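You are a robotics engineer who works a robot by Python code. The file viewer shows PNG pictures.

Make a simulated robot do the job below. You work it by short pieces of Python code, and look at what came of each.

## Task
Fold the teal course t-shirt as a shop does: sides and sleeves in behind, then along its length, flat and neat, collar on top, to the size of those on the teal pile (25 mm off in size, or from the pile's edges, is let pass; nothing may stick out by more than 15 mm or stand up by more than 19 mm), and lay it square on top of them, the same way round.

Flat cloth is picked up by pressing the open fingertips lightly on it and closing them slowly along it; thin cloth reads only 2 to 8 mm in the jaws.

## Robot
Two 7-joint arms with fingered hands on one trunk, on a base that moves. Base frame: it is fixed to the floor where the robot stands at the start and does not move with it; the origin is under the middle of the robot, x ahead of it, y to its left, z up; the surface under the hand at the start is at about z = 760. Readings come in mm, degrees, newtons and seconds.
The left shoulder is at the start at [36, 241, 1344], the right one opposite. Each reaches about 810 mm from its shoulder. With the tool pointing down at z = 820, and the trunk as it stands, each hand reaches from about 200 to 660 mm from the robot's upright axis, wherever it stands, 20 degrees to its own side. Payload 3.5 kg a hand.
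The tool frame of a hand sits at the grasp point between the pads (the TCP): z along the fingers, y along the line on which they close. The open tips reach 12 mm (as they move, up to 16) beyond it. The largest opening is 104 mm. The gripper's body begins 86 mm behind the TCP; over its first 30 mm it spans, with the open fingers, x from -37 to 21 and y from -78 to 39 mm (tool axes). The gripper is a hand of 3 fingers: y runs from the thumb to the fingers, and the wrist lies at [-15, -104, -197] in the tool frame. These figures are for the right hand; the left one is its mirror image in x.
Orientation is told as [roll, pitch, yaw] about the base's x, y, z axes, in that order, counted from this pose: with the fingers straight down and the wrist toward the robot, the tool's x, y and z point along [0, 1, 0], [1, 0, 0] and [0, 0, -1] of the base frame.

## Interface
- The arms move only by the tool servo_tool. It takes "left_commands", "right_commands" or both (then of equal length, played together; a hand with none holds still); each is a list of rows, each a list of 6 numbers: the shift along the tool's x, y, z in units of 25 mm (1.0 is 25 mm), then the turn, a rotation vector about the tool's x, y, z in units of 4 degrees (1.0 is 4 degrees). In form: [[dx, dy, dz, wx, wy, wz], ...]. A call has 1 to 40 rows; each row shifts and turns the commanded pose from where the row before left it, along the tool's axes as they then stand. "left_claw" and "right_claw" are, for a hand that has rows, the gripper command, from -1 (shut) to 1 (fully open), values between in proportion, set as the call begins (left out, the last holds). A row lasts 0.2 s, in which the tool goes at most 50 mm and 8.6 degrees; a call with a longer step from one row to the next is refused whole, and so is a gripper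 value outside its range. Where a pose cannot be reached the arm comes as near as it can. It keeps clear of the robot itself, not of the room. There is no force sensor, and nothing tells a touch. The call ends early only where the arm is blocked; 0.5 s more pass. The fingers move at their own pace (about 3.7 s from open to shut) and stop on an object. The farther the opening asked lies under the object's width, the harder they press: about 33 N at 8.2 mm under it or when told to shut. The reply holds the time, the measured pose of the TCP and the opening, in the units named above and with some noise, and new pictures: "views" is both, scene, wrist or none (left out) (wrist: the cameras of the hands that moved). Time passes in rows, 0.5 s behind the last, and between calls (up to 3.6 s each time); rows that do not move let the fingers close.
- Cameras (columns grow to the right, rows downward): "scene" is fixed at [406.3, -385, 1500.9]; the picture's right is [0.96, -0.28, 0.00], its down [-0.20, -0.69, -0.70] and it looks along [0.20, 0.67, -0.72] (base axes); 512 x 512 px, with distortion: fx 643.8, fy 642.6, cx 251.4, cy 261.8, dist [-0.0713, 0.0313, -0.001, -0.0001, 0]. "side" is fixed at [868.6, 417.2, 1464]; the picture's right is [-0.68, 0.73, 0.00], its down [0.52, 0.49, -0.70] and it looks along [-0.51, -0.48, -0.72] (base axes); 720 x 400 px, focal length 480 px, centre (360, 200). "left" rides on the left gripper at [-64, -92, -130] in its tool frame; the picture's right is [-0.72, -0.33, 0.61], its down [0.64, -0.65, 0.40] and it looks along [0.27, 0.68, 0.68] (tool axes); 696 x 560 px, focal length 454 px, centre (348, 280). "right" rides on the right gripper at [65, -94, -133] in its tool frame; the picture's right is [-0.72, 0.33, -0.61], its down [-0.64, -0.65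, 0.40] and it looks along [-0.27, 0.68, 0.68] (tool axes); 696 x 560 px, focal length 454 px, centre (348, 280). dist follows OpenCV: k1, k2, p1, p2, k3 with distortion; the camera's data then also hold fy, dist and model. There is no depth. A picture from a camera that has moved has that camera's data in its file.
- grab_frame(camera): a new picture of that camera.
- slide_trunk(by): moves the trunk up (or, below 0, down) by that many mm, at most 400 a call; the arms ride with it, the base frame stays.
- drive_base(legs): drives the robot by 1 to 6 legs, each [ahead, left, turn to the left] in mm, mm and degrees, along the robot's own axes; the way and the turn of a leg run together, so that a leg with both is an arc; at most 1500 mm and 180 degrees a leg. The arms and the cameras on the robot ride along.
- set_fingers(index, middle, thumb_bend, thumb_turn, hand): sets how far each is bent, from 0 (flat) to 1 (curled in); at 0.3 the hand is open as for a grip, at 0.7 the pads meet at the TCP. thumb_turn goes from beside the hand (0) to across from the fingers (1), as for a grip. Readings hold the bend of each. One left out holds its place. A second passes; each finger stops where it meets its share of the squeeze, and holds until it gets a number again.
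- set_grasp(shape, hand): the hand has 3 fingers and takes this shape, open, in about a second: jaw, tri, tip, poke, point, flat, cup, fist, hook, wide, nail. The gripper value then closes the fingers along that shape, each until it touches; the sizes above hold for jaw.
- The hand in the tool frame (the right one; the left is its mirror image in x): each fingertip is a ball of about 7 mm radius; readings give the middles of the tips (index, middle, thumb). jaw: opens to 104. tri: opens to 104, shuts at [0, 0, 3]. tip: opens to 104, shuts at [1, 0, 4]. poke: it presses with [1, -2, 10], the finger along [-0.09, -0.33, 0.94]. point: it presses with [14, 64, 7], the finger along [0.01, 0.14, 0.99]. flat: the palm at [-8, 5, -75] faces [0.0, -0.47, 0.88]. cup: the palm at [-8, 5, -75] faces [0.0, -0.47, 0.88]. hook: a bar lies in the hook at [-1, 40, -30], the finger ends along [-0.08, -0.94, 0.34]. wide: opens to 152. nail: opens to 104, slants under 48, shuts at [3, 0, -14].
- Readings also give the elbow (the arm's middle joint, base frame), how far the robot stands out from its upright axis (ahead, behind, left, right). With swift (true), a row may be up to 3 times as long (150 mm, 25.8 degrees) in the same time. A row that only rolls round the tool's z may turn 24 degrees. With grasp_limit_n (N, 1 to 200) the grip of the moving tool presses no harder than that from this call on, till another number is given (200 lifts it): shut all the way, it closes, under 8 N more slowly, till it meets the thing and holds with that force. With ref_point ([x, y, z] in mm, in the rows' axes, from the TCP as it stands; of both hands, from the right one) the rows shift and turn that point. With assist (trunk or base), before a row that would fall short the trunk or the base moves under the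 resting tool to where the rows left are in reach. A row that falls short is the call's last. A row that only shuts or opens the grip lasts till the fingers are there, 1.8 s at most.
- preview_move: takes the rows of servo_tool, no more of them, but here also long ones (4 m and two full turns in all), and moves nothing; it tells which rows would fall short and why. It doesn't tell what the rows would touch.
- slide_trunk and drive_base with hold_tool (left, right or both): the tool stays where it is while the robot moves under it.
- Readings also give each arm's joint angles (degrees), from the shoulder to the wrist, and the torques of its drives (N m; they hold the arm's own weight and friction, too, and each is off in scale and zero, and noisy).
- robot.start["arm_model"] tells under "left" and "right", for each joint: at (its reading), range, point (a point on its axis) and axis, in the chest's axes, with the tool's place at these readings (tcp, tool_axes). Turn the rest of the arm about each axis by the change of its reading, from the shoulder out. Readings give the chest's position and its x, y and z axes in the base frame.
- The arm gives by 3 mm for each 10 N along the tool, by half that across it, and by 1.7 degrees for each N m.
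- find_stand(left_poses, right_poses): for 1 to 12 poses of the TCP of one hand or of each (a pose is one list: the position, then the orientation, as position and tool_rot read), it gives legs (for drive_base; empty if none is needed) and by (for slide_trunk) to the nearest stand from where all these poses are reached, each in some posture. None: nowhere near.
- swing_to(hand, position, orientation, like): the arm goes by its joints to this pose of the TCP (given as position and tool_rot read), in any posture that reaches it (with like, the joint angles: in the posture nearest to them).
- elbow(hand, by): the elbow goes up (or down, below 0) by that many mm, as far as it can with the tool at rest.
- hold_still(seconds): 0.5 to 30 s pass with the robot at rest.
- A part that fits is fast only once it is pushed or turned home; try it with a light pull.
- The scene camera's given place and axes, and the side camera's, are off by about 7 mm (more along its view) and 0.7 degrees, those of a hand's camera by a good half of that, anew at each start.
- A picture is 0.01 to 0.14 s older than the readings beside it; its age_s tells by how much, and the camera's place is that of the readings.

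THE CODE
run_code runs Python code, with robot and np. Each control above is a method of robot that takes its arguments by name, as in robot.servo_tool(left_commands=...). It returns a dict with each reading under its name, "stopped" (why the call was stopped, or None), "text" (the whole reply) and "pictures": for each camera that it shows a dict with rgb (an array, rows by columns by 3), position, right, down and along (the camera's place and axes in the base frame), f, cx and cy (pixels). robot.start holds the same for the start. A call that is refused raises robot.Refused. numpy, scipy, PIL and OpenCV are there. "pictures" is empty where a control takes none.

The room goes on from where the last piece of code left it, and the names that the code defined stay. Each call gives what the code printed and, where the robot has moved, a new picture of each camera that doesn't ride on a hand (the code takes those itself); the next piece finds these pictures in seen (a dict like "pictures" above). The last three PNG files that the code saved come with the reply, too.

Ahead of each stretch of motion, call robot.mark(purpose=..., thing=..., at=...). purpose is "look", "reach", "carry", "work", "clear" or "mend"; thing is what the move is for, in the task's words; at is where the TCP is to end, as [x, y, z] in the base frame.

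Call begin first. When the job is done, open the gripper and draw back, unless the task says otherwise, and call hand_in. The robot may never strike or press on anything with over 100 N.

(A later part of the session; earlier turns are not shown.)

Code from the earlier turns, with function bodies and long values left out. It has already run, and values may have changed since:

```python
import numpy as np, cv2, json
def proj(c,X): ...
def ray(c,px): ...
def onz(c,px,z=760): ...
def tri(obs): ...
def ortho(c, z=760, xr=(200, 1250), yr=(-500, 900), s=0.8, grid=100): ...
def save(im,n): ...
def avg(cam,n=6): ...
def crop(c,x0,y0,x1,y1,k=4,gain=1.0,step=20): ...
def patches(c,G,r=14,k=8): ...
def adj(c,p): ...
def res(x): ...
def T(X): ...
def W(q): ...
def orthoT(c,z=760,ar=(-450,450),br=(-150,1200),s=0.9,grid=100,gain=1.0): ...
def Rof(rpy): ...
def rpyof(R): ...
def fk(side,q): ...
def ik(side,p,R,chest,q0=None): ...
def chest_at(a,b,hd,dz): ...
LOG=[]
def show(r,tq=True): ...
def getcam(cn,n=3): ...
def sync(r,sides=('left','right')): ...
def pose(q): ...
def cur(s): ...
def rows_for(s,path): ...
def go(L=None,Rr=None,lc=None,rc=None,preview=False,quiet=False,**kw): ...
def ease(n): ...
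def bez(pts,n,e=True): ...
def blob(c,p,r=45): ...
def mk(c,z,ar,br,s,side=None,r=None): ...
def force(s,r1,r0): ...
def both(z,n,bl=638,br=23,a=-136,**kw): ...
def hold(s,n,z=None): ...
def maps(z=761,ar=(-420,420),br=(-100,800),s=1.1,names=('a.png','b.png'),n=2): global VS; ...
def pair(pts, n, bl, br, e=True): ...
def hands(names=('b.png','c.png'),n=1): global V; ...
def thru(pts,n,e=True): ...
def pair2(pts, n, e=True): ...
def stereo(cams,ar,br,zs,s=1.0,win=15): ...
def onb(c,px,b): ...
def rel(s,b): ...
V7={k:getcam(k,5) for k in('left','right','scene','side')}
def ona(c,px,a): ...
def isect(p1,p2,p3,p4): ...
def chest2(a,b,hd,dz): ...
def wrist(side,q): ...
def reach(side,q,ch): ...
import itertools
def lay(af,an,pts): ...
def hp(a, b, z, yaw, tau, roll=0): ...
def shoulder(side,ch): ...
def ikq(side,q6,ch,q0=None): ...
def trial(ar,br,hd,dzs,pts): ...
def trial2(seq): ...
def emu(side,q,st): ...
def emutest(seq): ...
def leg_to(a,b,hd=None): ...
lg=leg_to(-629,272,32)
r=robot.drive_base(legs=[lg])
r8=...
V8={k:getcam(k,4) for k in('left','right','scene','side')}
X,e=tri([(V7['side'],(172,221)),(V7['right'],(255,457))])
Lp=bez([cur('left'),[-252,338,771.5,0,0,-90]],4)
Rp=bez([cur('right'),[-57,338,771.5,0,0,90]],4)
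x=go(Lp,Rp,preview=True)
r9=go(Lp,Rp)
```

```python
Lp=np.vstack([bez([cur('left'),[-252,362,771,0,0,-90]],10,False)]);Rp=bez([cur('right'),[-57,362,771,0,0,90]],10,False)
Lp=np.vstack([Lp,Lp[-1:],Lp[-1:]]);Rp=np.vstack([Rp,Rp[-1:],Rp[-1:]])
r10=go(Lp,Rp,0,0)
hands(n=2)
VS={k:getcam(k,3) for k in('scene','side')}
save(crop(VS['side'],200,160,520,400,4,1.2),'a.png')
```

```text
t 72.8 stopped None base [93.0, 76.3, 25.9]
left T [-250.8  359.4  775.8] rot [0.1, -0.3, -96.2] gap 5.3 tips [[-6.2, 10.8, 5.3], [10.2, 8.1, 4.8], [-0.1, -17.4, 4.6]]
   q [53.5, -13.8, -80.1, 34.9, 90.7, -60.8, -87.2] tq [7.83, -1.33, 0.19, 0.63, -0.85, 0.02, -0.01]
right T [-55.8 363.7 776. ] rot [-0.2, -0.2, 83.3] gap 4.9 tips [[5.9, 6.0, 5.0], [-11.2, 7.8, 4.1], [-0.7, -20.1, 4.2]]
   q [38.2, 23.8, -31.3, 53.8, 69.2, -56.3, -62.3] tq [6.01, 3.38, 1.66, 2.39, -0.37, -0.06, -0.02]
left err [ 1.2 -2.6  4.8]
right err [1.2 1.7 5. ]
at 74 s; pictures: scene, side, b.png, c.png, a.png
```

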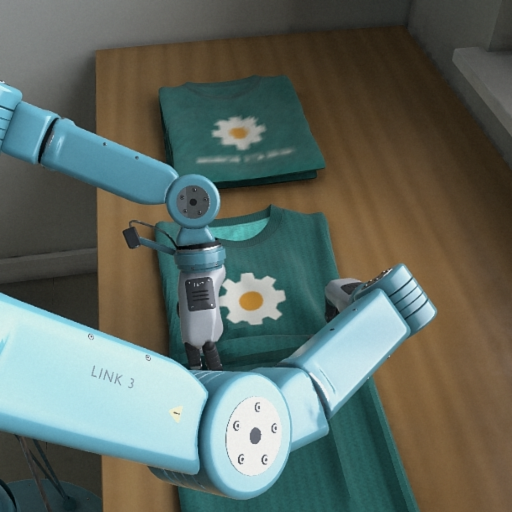

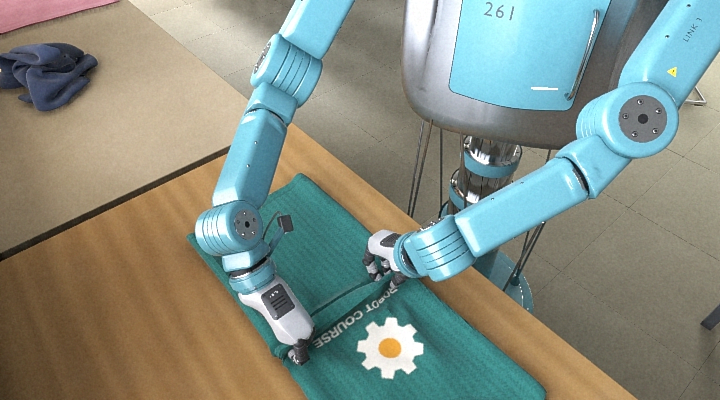

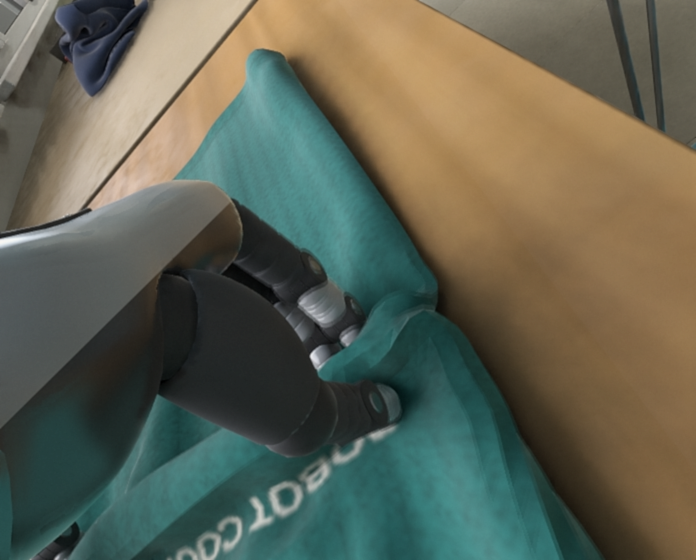

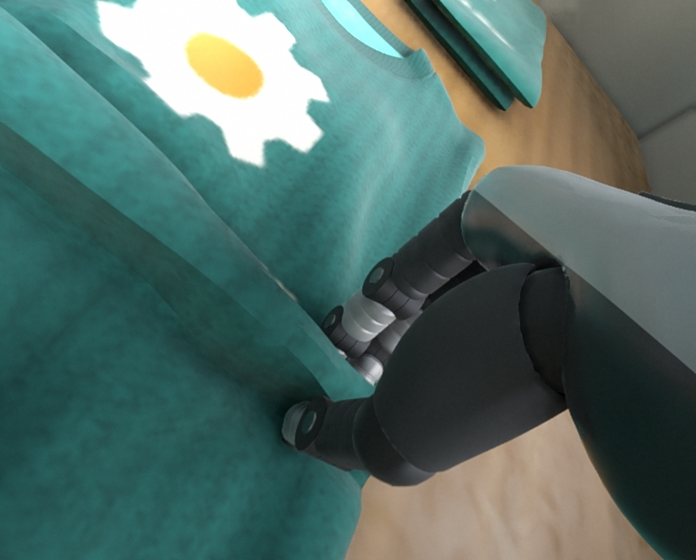

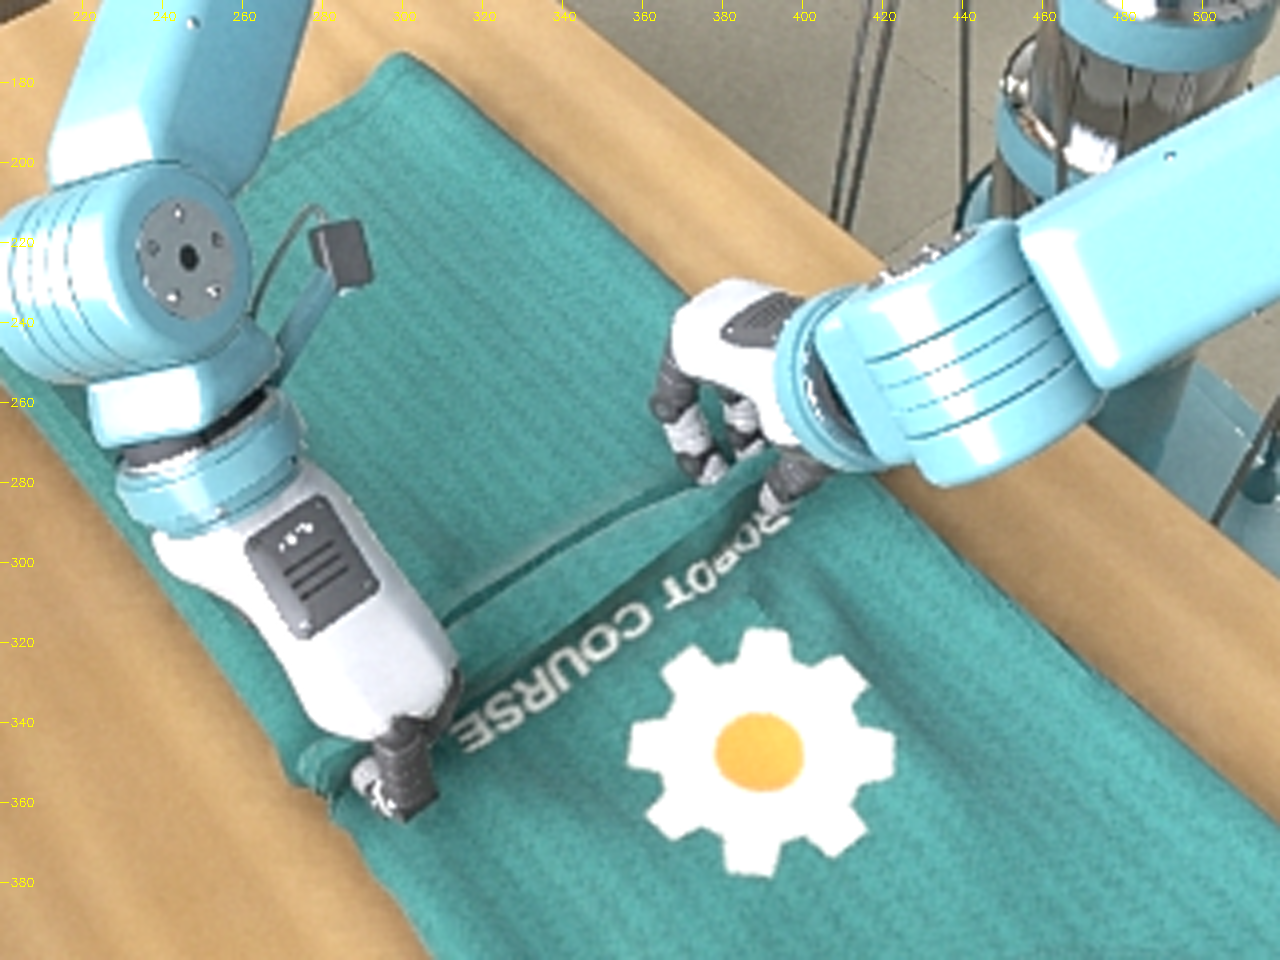

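```python
robot.mark(purpose='work',thing='teal course t-shirt: fold along its length, hem half behind',at=list(W([-55,610,1060])))
def pair3(pts,n,e=True):
    # pts: (a_far,a_near,b,z,tilt_left,tilt_right) of the pinch
    return thru([cur('left')]+[hp(an,b-4,z,-90,tl) for af,an,b,z,tl,tr in pts],n,e),thru([cur('right')]+[hp(af,b+6,z,90,tr) for af,an,b,z,tl,tr in pts],n,e)
Lp,Rp=pair3([(-55,-253,372,800,0,0),(-54,-253,455,890,4,6)],9)
x=go(Lp,Rp,preview=True)
r=go(Lp,Rp)
hands(n=1)
```

```text
every row is in reach
left fingertips at the last pose, as now bent (base frame): [[484.0, 209.0, 885.0], [504.0, 209.0, 888.0], [492.0, 229.0, 888.0]]
right fingertips at the last pose, as now bent (base frame): [[684.0, 204.0, 886.0], [700.0, 204.0, 888.0], [688.0, 187.0, 886.0]]
t 75.8 stopped None base [93.0, 76.3, 25.9]
left T [-252.2  451.1  889.7] rot [-0.3, 4.0, -96.4] gap 0.0 tips [[-6.6, 4.2, 5.8], [9.1, 2.9, 3.5], [-0.8, -15.3, 4.2]]
   q [67.6, 6.0, -83.1, 66.4, 94.9, -69.2, -69.5] tq [13.22, -1.99, 4.88, 1.97, 0.57, -0.07, -0.01]
right T [-53.7 461.3 890.9] rot [0.2, -6.1, 83.4] gap 0.0 tips [[5.7, 1.4, 4.0], [-10.7, 1.7, 3.6], [-0.3, -16.1, 2.3]]
   q [47.5, 19.4, -32.2, 62.0, 65.1, -62.4, -47.2] tq [10.15, 1.08, 4.12, 5.45, 0.55, 0.37, 0.1]
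left err [ 0.8  0.1 -0.3]
right err [0.3 0.3 0.9]
at 76 s; pictures: scene, side, b.png, c.png
```

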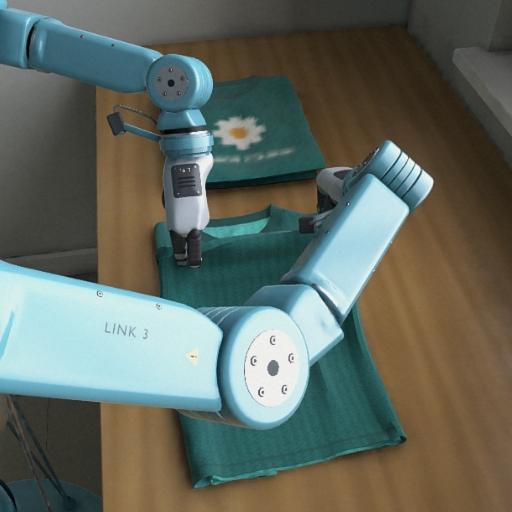

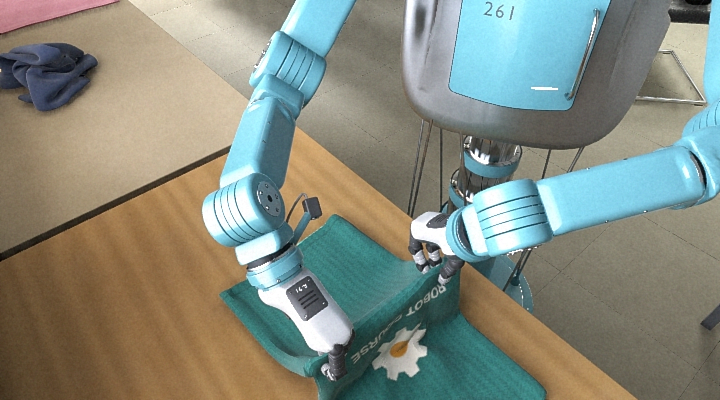

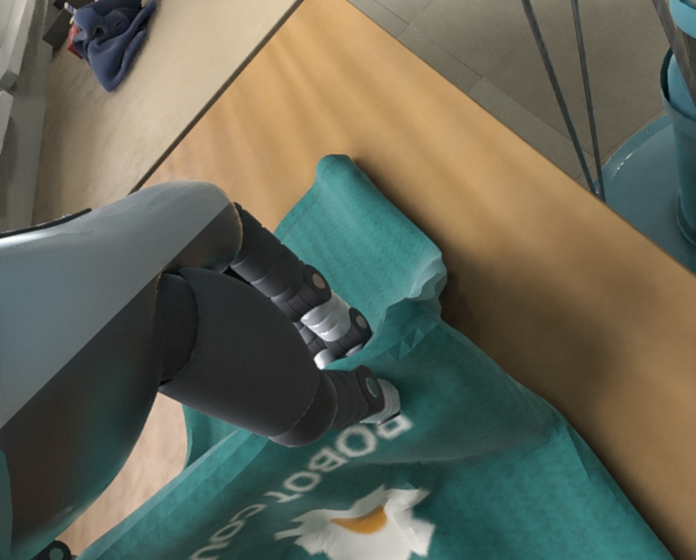

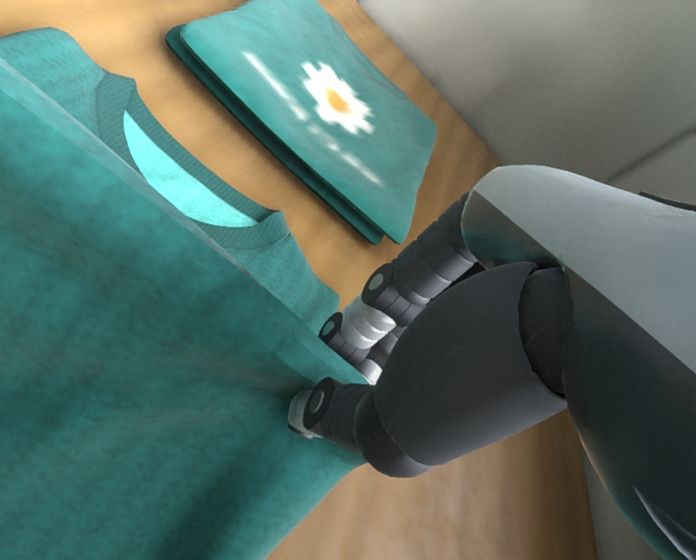

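```python
Lp,Rp=pair3([(-54,-253,530,970,8,14),(-54,-253,600,1060,12,20)],11)
x=go(Lp,Rp,preview=True)
if 'every row' in x['text']:
    r=go(Lp,Rp)
    r=robot.slide_trunk(by=80);show(r);sync(r);print(cur('left'),cur('right'),T(r['left_elbow']),T(r['right_elbow']),r['stands out'])
    hands(n=1)
```

```text
every row is in reach
left fingertips at the last pose, as now bent (base frame): [[500.0, 356.0, 1054.0], [515.0, 355.0, 1056.0], [507.0, 374.0, 1059.0]]
right fingertips at the last pose, as now bent (base frame): [[701.0, 349.0, 1057.0], [718.0, 348.0, 1057.0], [705.0, 332.0, 1052.0]]
t 78.8 stopped None base [93.0, 76.3, 25.9]
left T [-252.4  596.1 1060.1] rot [-0.3, 11.9, -96.4] gap 0.0 tips [[-6.6, 4.2, 5.8], [9.1, 2.9, 3.5], [-0.2, -15.5, 4.2]]
   q [86.6, 18.5, -75.6, 70.5, 102.7, -90.5, -70.1] tq [14.8, -0.07, 5.48, 1.17, 0.42, -0.07, 0.06]
right T [ -53.1  606.  1060.3] rot [0.3, -20.1, 83.5] gap 0.0 tips [[5.7, 1.4, 4.0], [-11.0, 2.4, 5.6], [-0.3, -16.1, 2.3]]
   q [67.2, 4.8, -29.5, 49.4, 66.1, -61.2, -42.8] tq [12.17, -1.04, 3.42, 6.45, 0.61, 0.63, 0.11]
left err [0.6 0.1 0.1]
right err [ 0.9 -0.   0.3]
t 80.5 stopped None base [93.1, 76.3, 25.9]
left T [-251.9  596.2 1138.6] rot [-0.3, 12.0, -96.4] gap 0.0 tips [[-6.6, 4.2, 5.8], [9.1, 2.9, 3.5], [-0.2, -15.5, 4.2]]
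   q [72.7, 10.4, -51.2, 64.8, 81.2, -105.1, -73.0] tq [15.13, -0.9, 3.85, 2.54, 0.43, -0.05, 0.01]
right T [ -52.7  605.9 1139.9] rot [-0.3, -20.1, 83.7] gap 0.0 tips [[5.7, 1.4, 4.0], [-11.0, 2.4, 5.6], [-0.3, -16.1, 2.3]]
   q [67.1, -0.5, -19.4, 40.6, 59.1, -62.8, -50.1] tq [12.66, -0.28, 2.35, 6.11, 0.89, 0.52, 0.01]
[-251.9  596.2 1138.6   -0.3   12.   -90. ] [ -52.7  605.9 1139.9   -0.3  -20.1   90.1] [-503.7  674.9 1271. ] [-239.4  247.7 1251. ] [700.0, 240.0, 350.0, 300.0]
at 81 s; pictures: scene, side, b.png, c.png
```

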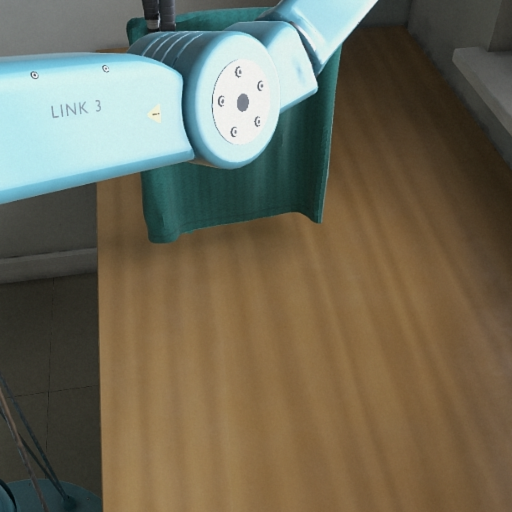

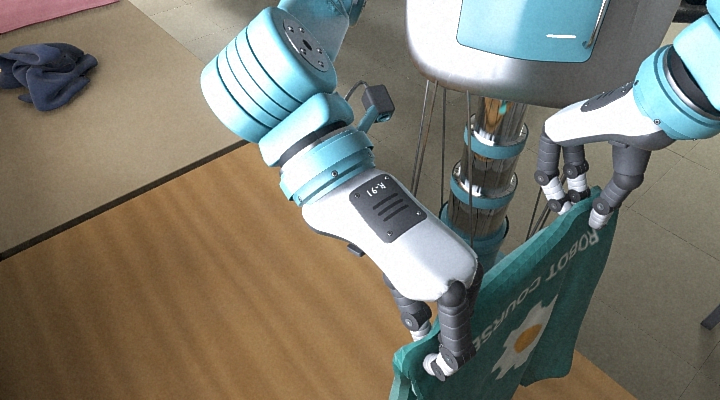

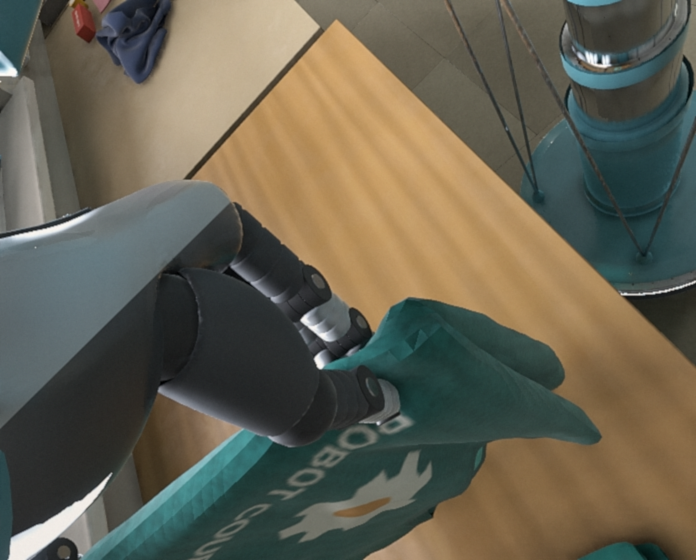

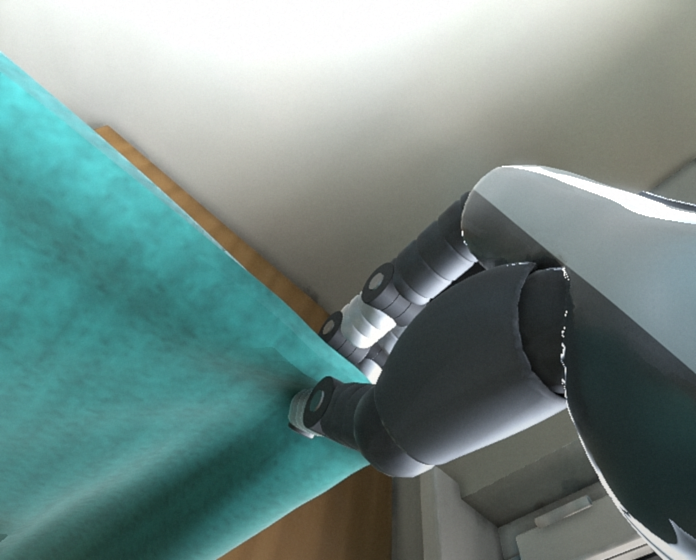

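```python
V9={k:getcam(k,3) for k in('left','right','scene','side')}
for n,ob in [('hem near corner',[('scene',(150,238)),('left',(562,378))]),('hem near corner2',[('scene',(172,242)),('left',(552,388))]),('near shoulder',[('side',(568,376)),('left',(600,440))]),('near tip',[('side',(522,385)),('left',(484,452))]),('gear',[('side',(527,339)),('left',(362,508))])]:
    X,e=tri([(V9[k],p) for k,p in ob]);print(n,T(X),e)
for px in[(150,238),(172,242),(240,222),(295,211),(321,223)]: print(px,[onb(V9['scene'],px,b) for b in(570,600)])
save(crop(V9['left'],380,280,640,560,4,1.5),'a.png');save(crop(V9['side'],370,170,640,400,4,1.5),'b.png');save(crop(V9['scene'],110,120,360,260,4,1.8),'c.png')
```

```text
hem near corner [-291.7  591.7  798.5] [array([ 2.7, -0.6]), array([ 3.6, -2.9])]
hem near corner2 [-267.5  592.4  782.3] [array([-3. ,  0.7]), array([-3.9,  3. ])]
near shoulder [-281.9  660.4  845.5] [array([-4.5, -3.7]), array([6.3, 7.2])]
near tip [-205.   628.3  886.9] [array([-7. , -7.1]), array([ 8.1, 12.1])]
gear [-165.7  626.1 1036.4] [array([-2.9, -2.9]), array([3.3, 5.9])]
(150, 238) [array([-295.2,  570. ,  818.4]), array([-296.3,  600. ,  790.2])]
(172, 242) [array([-262.8,  570. ,  804.5]), array([-262.6,  600. ,  775.7])]
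(240, 222) [array([-156. ,  570. ,  829.5]), array([-151.3,  600. ,  801.7])]
(295, 211) [array([-69.8, 570. , 839. ]), array([-61.6, 600. , 811.6])]
(321, 223) [array([-25.8, 570. , 806.9]), array([-15.7, 600. , 778.2])]
at 82 s; pictures: a.png, b.png, c.png
```

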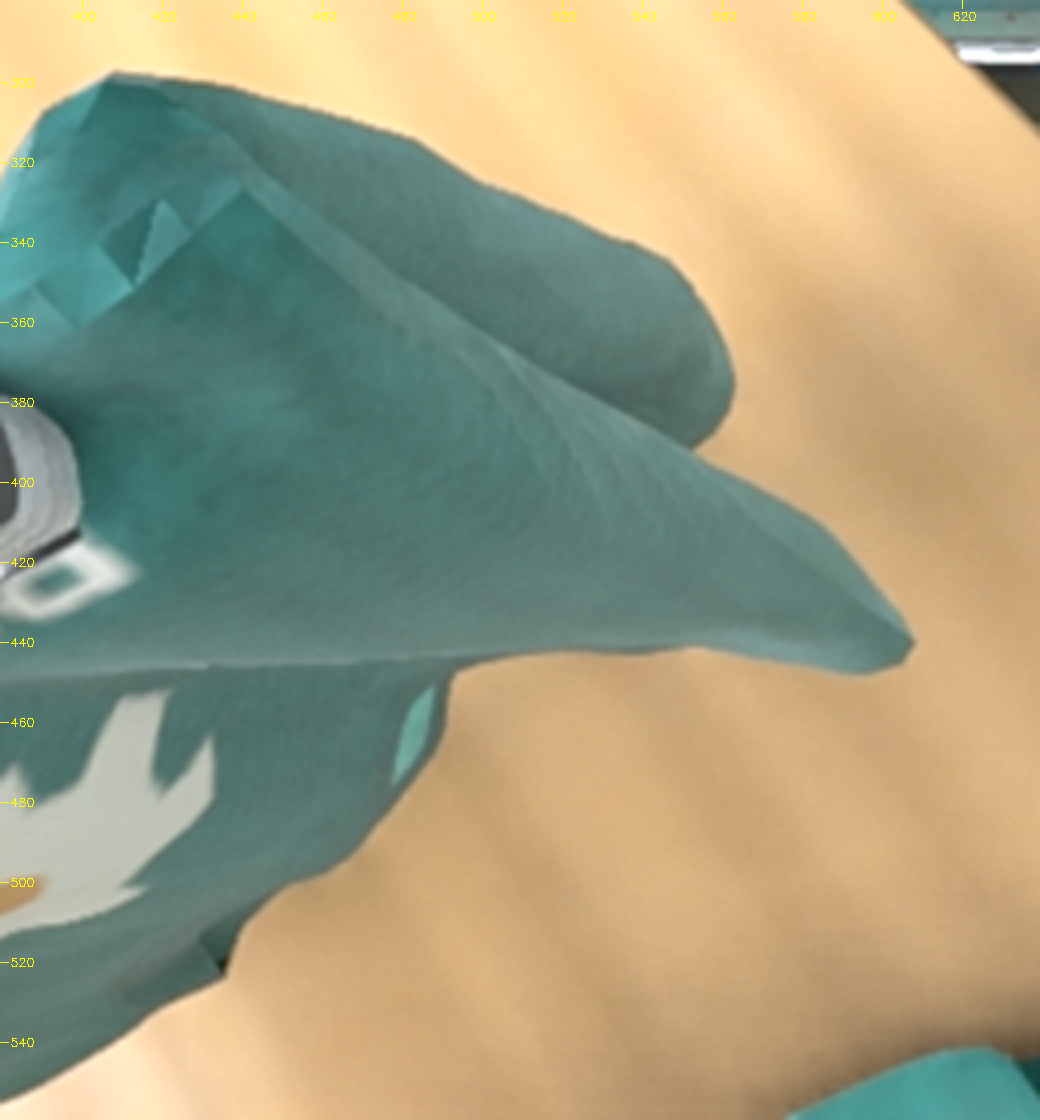

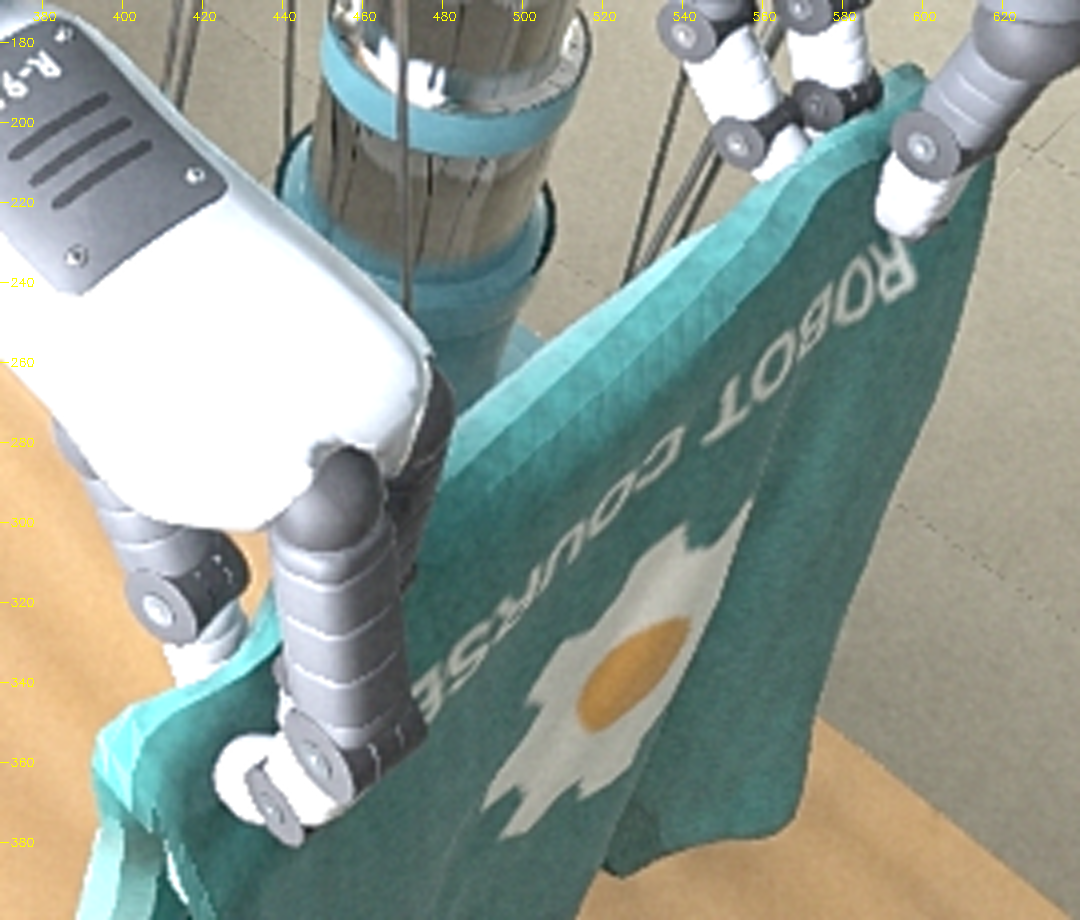

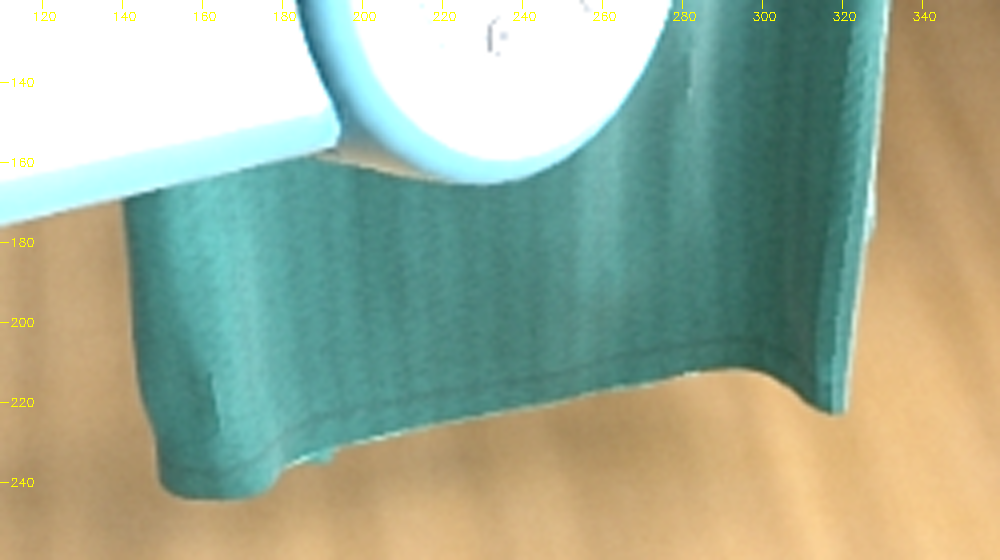

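```python
AF,AN=-14.5,-213.5
def keyposes(tlt,trt,roll):
    return [(hp(AN,b-4,z,-90,tl),hp(AF,b+6,z,90,tr,ro)) for b,z,tl,tr,ro in[(1128,1125,tlt,trt,roll),(1126,1092,tlt,trt,roll),(1062,1078,tlt,trt-5,roll*.6),(920,945,15,25,0),(772,812,10,15,0),(742,835,6,10,0)]]
out=[]
for br,hd,dz in itertools.product(range(690,781,15),(26,29,32,35,38),(-70,-100,-130)):
    ch=chest2(-620,br,hd,dz);K=keyposes(20,40,5)
    m=max(max(np.linalg.norm(wrist('left',l)-shoulder('left',ch)),np.linalg.norm(wrist('right',q)-shoulder('right',ch))) for l,q in K)
    if m<580: out.append((m,br,hd,dz))
out.sort()
for m,br,hd,dz in out[:14]:
    ch=chest2(-620,br,hd,dz);K=keyposes(20,40,5)
    q1,e1,el1=ikq('left',K[0][0],ch,[95,10,-75,60,100,-100,-70]);q2,e2,_=ikq('left',K[4][0],ch,[70,-18,-90,46,89,-66,-62]);q3,e3,_=ikq('left',K[5][0],ch,q2)
    print(round(m),br,hd,dz,'top',q1.round(),round(e1),T(el1).round(),'bot',q2.round(),round(e2),round(e3))
```

```text
555 780 29 -130 top [ 105.   17.  -78.   63.  108. -101.  -68.] 0 [-461. 1211. 1266.] bot [ 68. -23. -91.  47.  85. -62. -54.] 0 4
556 750 32 -130 top [ 106.   12.  -79.   52.  107. -103.  -77.] 0 [-467. 1169. 1270.] bot [ 68. -22. -91.  46.  87. -64. -58.] 0 2
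558 765 29 -130 top [ 106.   17.  -79.   61.  108. -101.  -70.] 0 [-463. 1198. 1267.] bot [ 68. -20. -91.  50.  86. -63. -54.] 0 0
560 765 32 -130 top [ 106.   11.  -79.   54.  107. -102.  -74.] 0 [-466. 1182. 1269.] bot [ 67. -23. -90.  48.  85. -63. -56.] 4 8
562 780 26 -130 top [ 105.   22.  -78.   68.  108. -100.  -65.] 0 [-457. 1224. 1264.] bot [ 68. -18. -91.  53.  84. -62. -49.] 0 0
564 735 35 -130 top [ 107.    5.  -80.   41.  106. -104.  -84.] 0 [-468. 1132. 1274.] bot [ 68. -23. -90.  46.  87. -64. -61.] 4 7
564 735 32 -130 top [ 106.   12.  -80.   49.  107. -103.  -80.] 0 [-468. 1154. 1271.] bot [ 68. -20. -90.  49.  87. -64. -58.] 0 0
565 780 32 -130 top [ 106.   11.  -79.   57.  107. -101.  -71.] 0 [-464. 1195. 1269.] bot [ 66. -23. -90.  50.  83. -62. -54.] 10 14
565 765 29 -100 top [101.  18. -79.  62. 105. -99. -71.] 0 [-467. 1199. 1279.] bot [ 64. -23. -90.  41.  85. -61. -60.] 0 3
566 750 35 -130 top [ 107.    5.  -79.   44.  107. -103.  -81.] 0 [-468. 1149. 1273.] bot [ 67. -23. -90.  48.  85. -63. -58.] 9 12
567 750 29 -130 top [ 106.   18.  -79.   59.  108. -102.  -73.] 0 [-465. 1185. 1267.] bot [ 69. -17. -91.  52.  86. -63. -54.] 0 0
569 780 29 -100 top [101.  17. -79.  64. 105. -98. -69.] 0 [-464. 1212. 1278.] bot [ 63. -23. -90.  43.  83. -60. -58.] 6 9
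569 780 26 -100 top [101.  22. -78.  69. 106. -98. -66.] 0 [-460. 1225. 1276.] bot [ 64. -21. -91.  44.  85. -60. -56.] 0 0
569 720 35 -130 top [ 107.    4.  -80.   36.  106. -105.  -88.] 0 [-466. 1114. 1275.] bot [ 68. -22. -90.  44.  88. -65. -63.] 0 2
at 82 s; pictures: none, as the robot has not moved
```

```python
ST=(-620,745,30.3,-130)
K=keyposes(20,40,5)
x=robot.preview_move(left_commands=rows_for('left',[emu('left',l,ST) for l,q in K])[0],right_commands=rows_for('right',[emu('right',q,ST) for l,q in K])[0]);print(x['text'])
Sn=(-632.3,269.4,32.5,-130)
y=robot.preview_move(left_commands=rows_for('left',[emu('left',cur('left'),Sn)])[0],right_commands=rows_for('right',[emu('right',cur('right'),Sn)])[0]);print(y['text'])
print(ikq('left',cur('left'),chest2(*Sn),LOG[-1]['left_joint angles']),ikq('right',cur('right'),chest2(*Sn),LOG[-1]['right_joint angles']))
if 'every row' in x['text'] and 'every row' in y['text']:
    robot.mark(purpose='carry',thing='folded teal course t-shirt, onto the teal pile',at=list(W([AF,778,812])))
    r=robot.slide_trunk(by=-140,hold_tool='both');show(r);sync(r);print(cur('left'),cur('right'),T(r['left_elbow']),T(r['right_elbow']),r['stands out'],r['chest position'],r['chest axes'])
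```

```text
every row is in reach
left fingertips at the last pose, as now bent (base frame): [[498.0, 38.0, 993.0], [512.0, 38.0, 996.0], [505.0, 57.0, 997.0]]
right fingertips at the last pose, as now bent (base frame): [[696.0, 38.0, 1006.0], [713.0, 38.0, 1006.0], [700.0, 21.0, 1004.0]]
every row is in reach
left fingertips at the last pose, as now bent (base frame): [[488.0, 349.0, 1306.0], [502.0, 348.0, 1309.0], [495.0, 367.0, 1311.0]]
right fingertips at the last pose, as now bent (base frame): [[689.0, 341.0, 1321.0], [706.0, 340.0, 1321.0], [694.0, 324.0, 1316.0]]
(array([  97.1,   12.7,  -60.1,   64. ,  102. , -108.4,  -64.1]), np.float64(0.002426652490835839), array([ 287.5,  486.4, 1231.8])) (array([ 81. ,   2.1, -21.2,  52.1,  58.4, -75.5, -33.4]), np.float64(0.0014833319977819298), array([ 516.8,   15.5, 1159.3]))
t 85.0 stopped None base [93.0, 76.3, 25.9]
left T [-252.2  595.9 1140. ] rot [-0.2, 12.1, -96.4] gap 0.0 tips [[-6.6, 4.2, 5.8], [9.1, 2.9, 3.5], [-0.2, -15.5, 4.2]]
   q [90.8, 10.0, -47.3, 68.3, 92.2, -115.6, -60.3] tq [14.35, -0.15, 4.24, 1.89, 0.37, 0.08, 0.01]
right T [ -53.1  606.1 1140.9] rot [0.2, -20.1, 83.5] gap 0.0 tips [[5.7, 1.4, 4.0], [-11.0, 2.4, 5.6], [-0.3, -16.1, 2.3]]
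   q [79.0, 1.4, -18.5, 56.3, 55.8, -77.9, -32.0] tq [11.91, -1.28, 2.68, 5.21, 0.68, 0.7, 0.04]
[-252.2  595.9 1140.    -0.2   12.1  -90. ] [ -53.1  606.1 1140.9    0.2  -20.1   89.9] [-469.7  694.8 1204. ] [-200.7  261.1 1150. ] [700.0, 240.0, 350.0, 300.0] [133.1, 96.4, 1218.2] [[0.8931, 0.4342, -0.118], [-0.4372, 0.8993, 0.0], [0.1061, 0.0516, 0.993]]
at 85 s; pictures: scene, side
```

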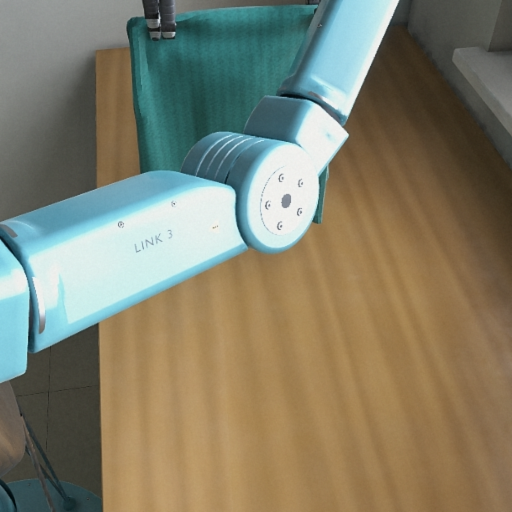

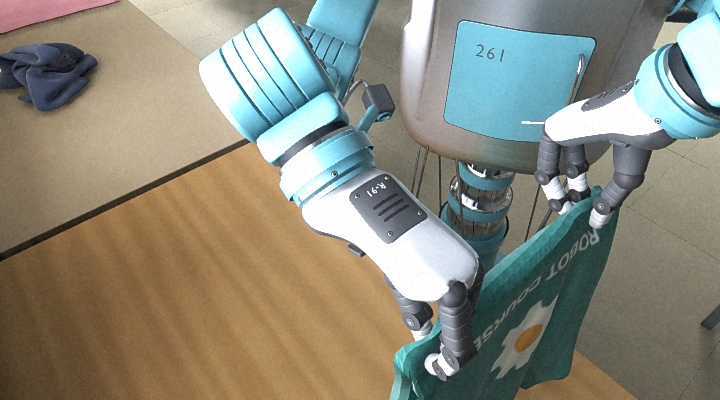

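```python
lg=leg_to(-621,745,30.2);print(lg)
r=robot.drive_base(legs=[lg]);show(r);sync(r);print(cur('left'),cur('right'),T(r['left_elbow']),T(r['right_elbow']),T([*r['robot x, y, heading'][:2],0]))
hands(n=1)
```

```text
[256.4196815069909, 400.86223428286814, -2.1000000000000014]
t 88.6 stopped None base [158.0, 550.3, 23.0]
left T [-227.3 1055.5 1139.5] rot [-0.2, 12.0, -99.3] gap 0.0 tips [[-6.6, 4.2, 5.8], [9.1, 2.9, 3.5], [-0.7, -15.4, 2.9]]
   q [90.8, 10.0, -47.3, 68.3, 92.2, -115.5, -60.4] tq [14.78, -0.05, 4.35, 2.11, 0.37, 0.04, 0.03]
right T [ -27.8 1055.1 1140.3] rot [0.2, -20.1, 80.6] gap 0.0 tips [[5.7, 1.4, 4.0], [-11.0, 2.4, 5.6], [-0.3, -16.1, 2.3]]
   q [79.0, 1.4, -18.5, 56.4, 55.8, -77.9, -32.0] tq [12.39, -0.68, 2.83, 5.64, 0.58, 0.68, 0.1]
[-227.3 1055.5 1139.5   -0.2   12.   -92.9] [ -27.8 1055.1 1140.3    0.2  -20.1   87. ] [-438.9 1165.1 1204. ] [-192.5  717.8 1150. ] [-620.5  747.6    0. ]
at 89 s; pictures: scene, side, b.png, c.png
```

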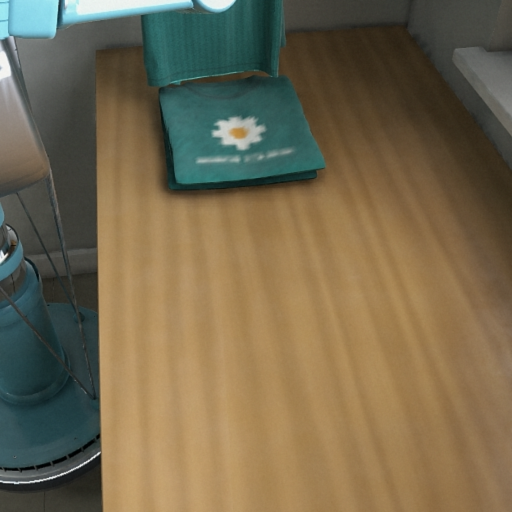

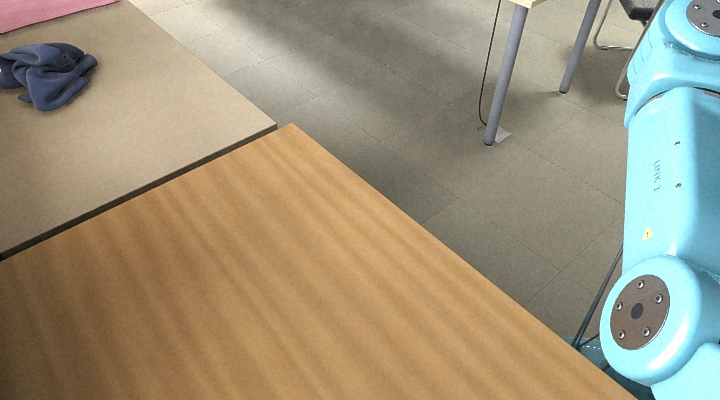

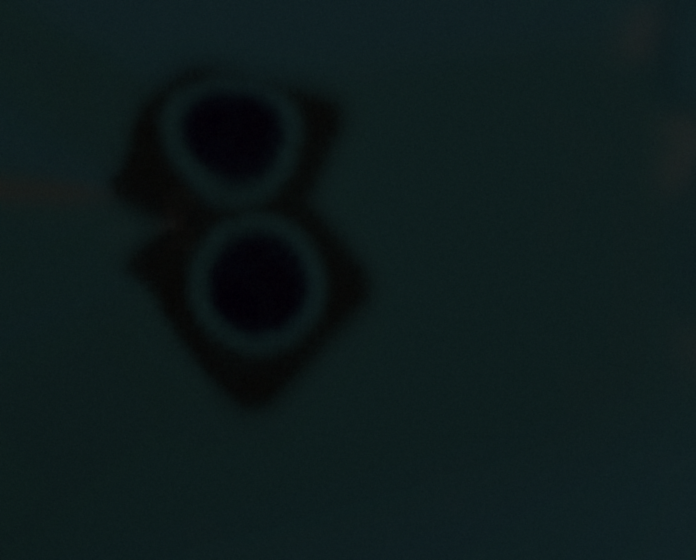

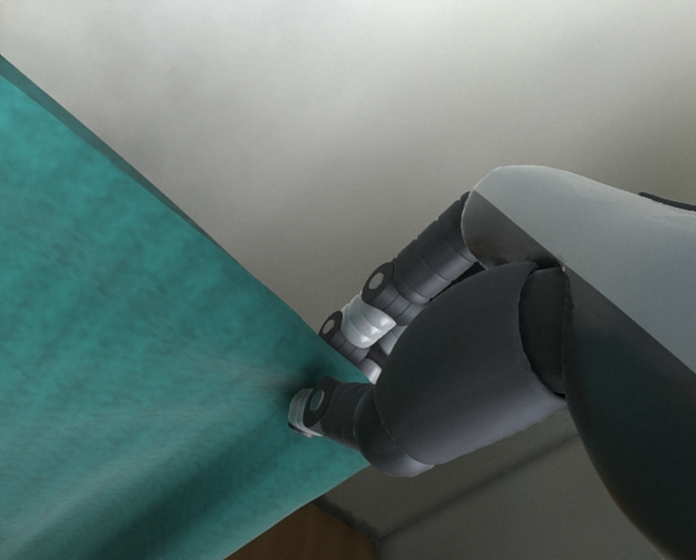

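```python
print([onb(getcam('scene',1),px,b) for px,b in[((149,84),1010),((278,76),1005),((220,74),1028)]])
def pair4(pts,n,e=True):
    return thru([cur('left')]+[hp(an,b-4,z,-90,tl) for af,an,b,z,tl,tr in pts],n,e),thru([cur('right')]+[hp(af,b+6,z,90,tr) for af,an,b,z,tl,tr in pts],n,e)
for trt in(24,28,32,36,40):
    Lp,Rp=pair4([(AF-5,AN-5,1100,1134,12,trt-3),(AF,AN,1128,1118,13,trt),(AF,AN,1126,1090,14,trt)],9)
    x=go(Lp,Rp,preview=True)
    if 'every row' in x['text']: break
print(trt)
if 'every row' in x['text']:
    r=go(Lp,Rp);print(T(r['left_elbow']),r['stands out'])
    hands(n=1);VS={'scene':getcam('scene',3)};save(crop(VS['scene'],110,0,370,200,4,1.6),'a.png')
```

```text
[array([-267.9, 1010. ,  825.3]), array([  -5.3, 1005. ,  819.8]), array([-122. , 1028. ,  822.8])]
right hand would fall short: row 5, 6 (row 5: the arm is stretched; short by 8.0 mm and 0.0 degrees; the last pose is in reach with the trunk moved by -50.0 mm; with assist the robot looks for a place from which the rows are in reach)
left fingertips at the last pose, as now bent (base frame): [[598.0, 875.0, 1084.0], [613.0, 874.0, 1087.0], [605.0, 892.0, 1090.0]]
right fingertips at the last pose, as now bent (base frame): [[797.0, 868.0, 1087.0], [814.0, 867.0, 1087.0], [801.0, 851.0, 1081.0]]
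right hand would fall short: row 6 (row 6: the arm is stretched; short by 8.0 mm and 1.0 degrees; the last pose is in reach with the trunk moved by -50.0 mm; with assist the robot looks for a place from which the rows are in reach)
left fingertips at the last pose, as now bent (base frame): [[598.0, 875.0, 1084.0], [613.0, 874.0, 1087.0], [605.0, 892.0, 1090.0]]
right fingertips at the last pose, as now bent (base frame): [[797.0, 868.0, 1087.0], [814.0, 867.0, 1087.0], [801.0, 852.0, 1080.0]]
every row is in reach
left fingertips at the last pose, as now bent (base frame): [[598.0, 875.0, 1084.0], [613.0, 874.0, 1087.0], [605.0, 892.0, 1090.0]]
right fingertips at the last pose, as now bent (base frame): [[797.0, 868.0, 1087.0], [814.0, 868.0, 1087.0], [802.0, 853.0, 1079.0]]
32
t 93.1 stopped None base [158.1, 550.6, 23.0]
left T [-213.9 1122.3 1089.9] rot [-0.1, 14.0, -96.5] gap 0.0 tips [[-6.6, 4.2, 5.8], [9.1, 2.9, 3.5], [-0.1, -15.3, 3.8]]
   q [94.8, 18.2, -64.7, 60.9, 99.2, -104.9, -72.5] tq [15.32, 0.41, 4.96, 1.41, 0.39, -0.02, -0.03]
right T [ -14.9 1132.4 1090. ] rot [0.3, -32.1, 83.7] gap 0.0 tips [[6.4, 2.0, 3.3], [-10.8, 2.0, 3.8], [-0.1, -14.6, 2.8]]
   q [87.5, -5.4, -29.1, 19.0, 85.1, -53.8, -62.8] tq [13.29, -1.0, 2.11, 5.54, 0.96, 0.38, 0.1]
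left err [-0.4  0.3 -0.1]
right err [-0.4  0.4  0. ]
[-462.5 1195.7 1216. ] [750.0, 240.0, 390.0, 300.0]
at 94 s; pictures: scene, side, b.png, c.png, a.png
```

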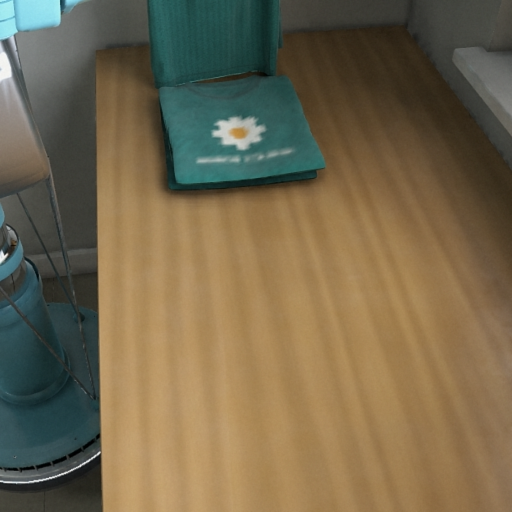

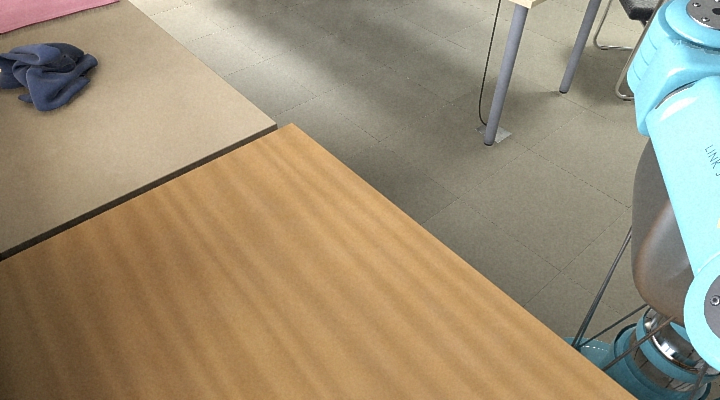

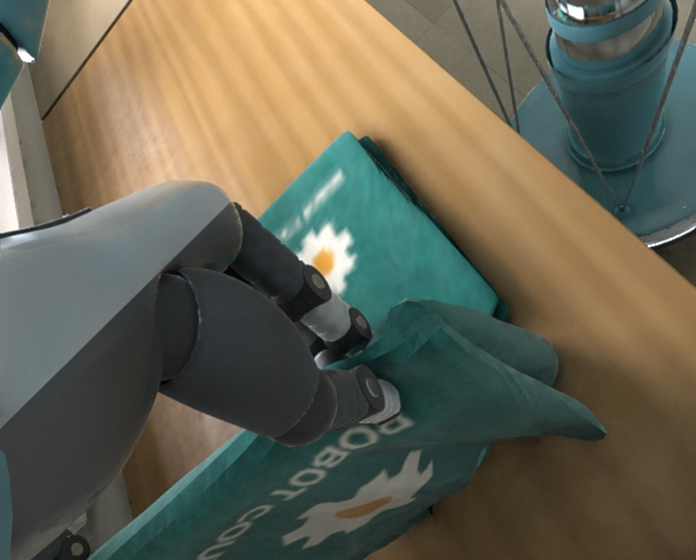

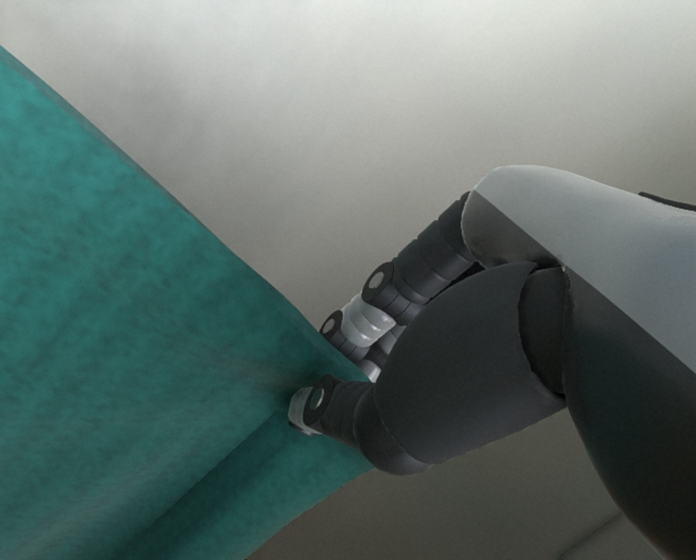

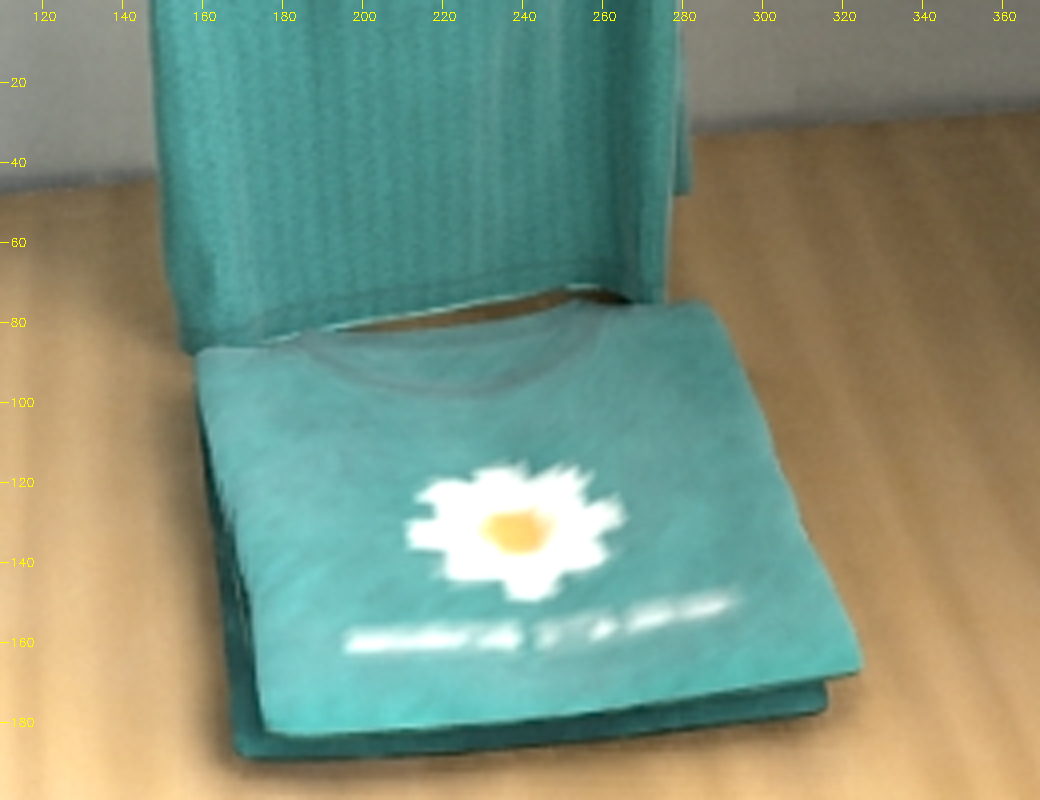

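```python
AF,AN=-13,-212
Lp,Rp=pair4([(AF,AN,1088,1086,14,28),(AF,AN,1050,1069,15,25),(AF,AN,920,946,16,20),(AF,AN,815,843,15,18),(AF,AN,790,822,14,17)],24)
Lx=np.array([hp(AN,768,813,-90,12),hp(AN,742,828,-90,8)]);Rx=np.array([hp(AF,778,813,90,15),hp(AF,752,828,90,10)])
x=go(np.vstack([Lp,Lx]),np.vstack([Rp,Rx]),preview=True)
if 'every row' in x['text']:
    r=go(Lp,Rp);print(T(r['left_elbow']))
    hands(n=2);VS={'scene':getcam('scene',3)};save(crop(VS['scene'],110,20,370,220,4,1.5),'a.png')
```

```text
every row is in reach
left fingertips at the last pose, as now bent (base frame): [[557.0, 497.0, 822.0], [572.0, 496.0, 824.0], [565.0, 515.0, 826.0]]
right fingertips at the last pose, as now bent (base frame): [[757.0, 490.0, 824.0], [774.0, 488.0, 824.0], [761.0, 473.0, 822.0]]
t 99.3 stopped None base [158.1, 550.7, 23.0]
left T [-212.2  787.1  822.8] rot [0.0, 14.2, -96.4] gap 0.0 tips [[-6.2, 3.4, 4.3], [9.1, 2.9, 3.5], [-0.1, -15.3, 3.8]]
   q [70.7, -17.0, -91.0, 54.9, 83.1, -66.1, -50.4] tq [9.87, -4.58, 3.71, 2.64, 0.57, 0.42, 0.1]
right T [-13.1 796.7 823.1] rot [0.1, -17.1, 83.6] gap 0.0 tips [[6.8, 1.3, 3.5], [-10.8, 2.0, 3.8], [-0.1, -14.6, 2.8]]
   q [38.1, 37.9, -28.4, 67.7, 95.0, -59.2, -70.1] tq [6.64, 6.54, 4.44, 2.94, 0.06, 0.05, -0.01]
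left err [-0.2  1.1  0.8]
right err [-0.1  0.7  1.1]
[-409.8 1013.4 1093. ]
at 101 s; pictures: scene, side, b.png, c.png, a.png
```

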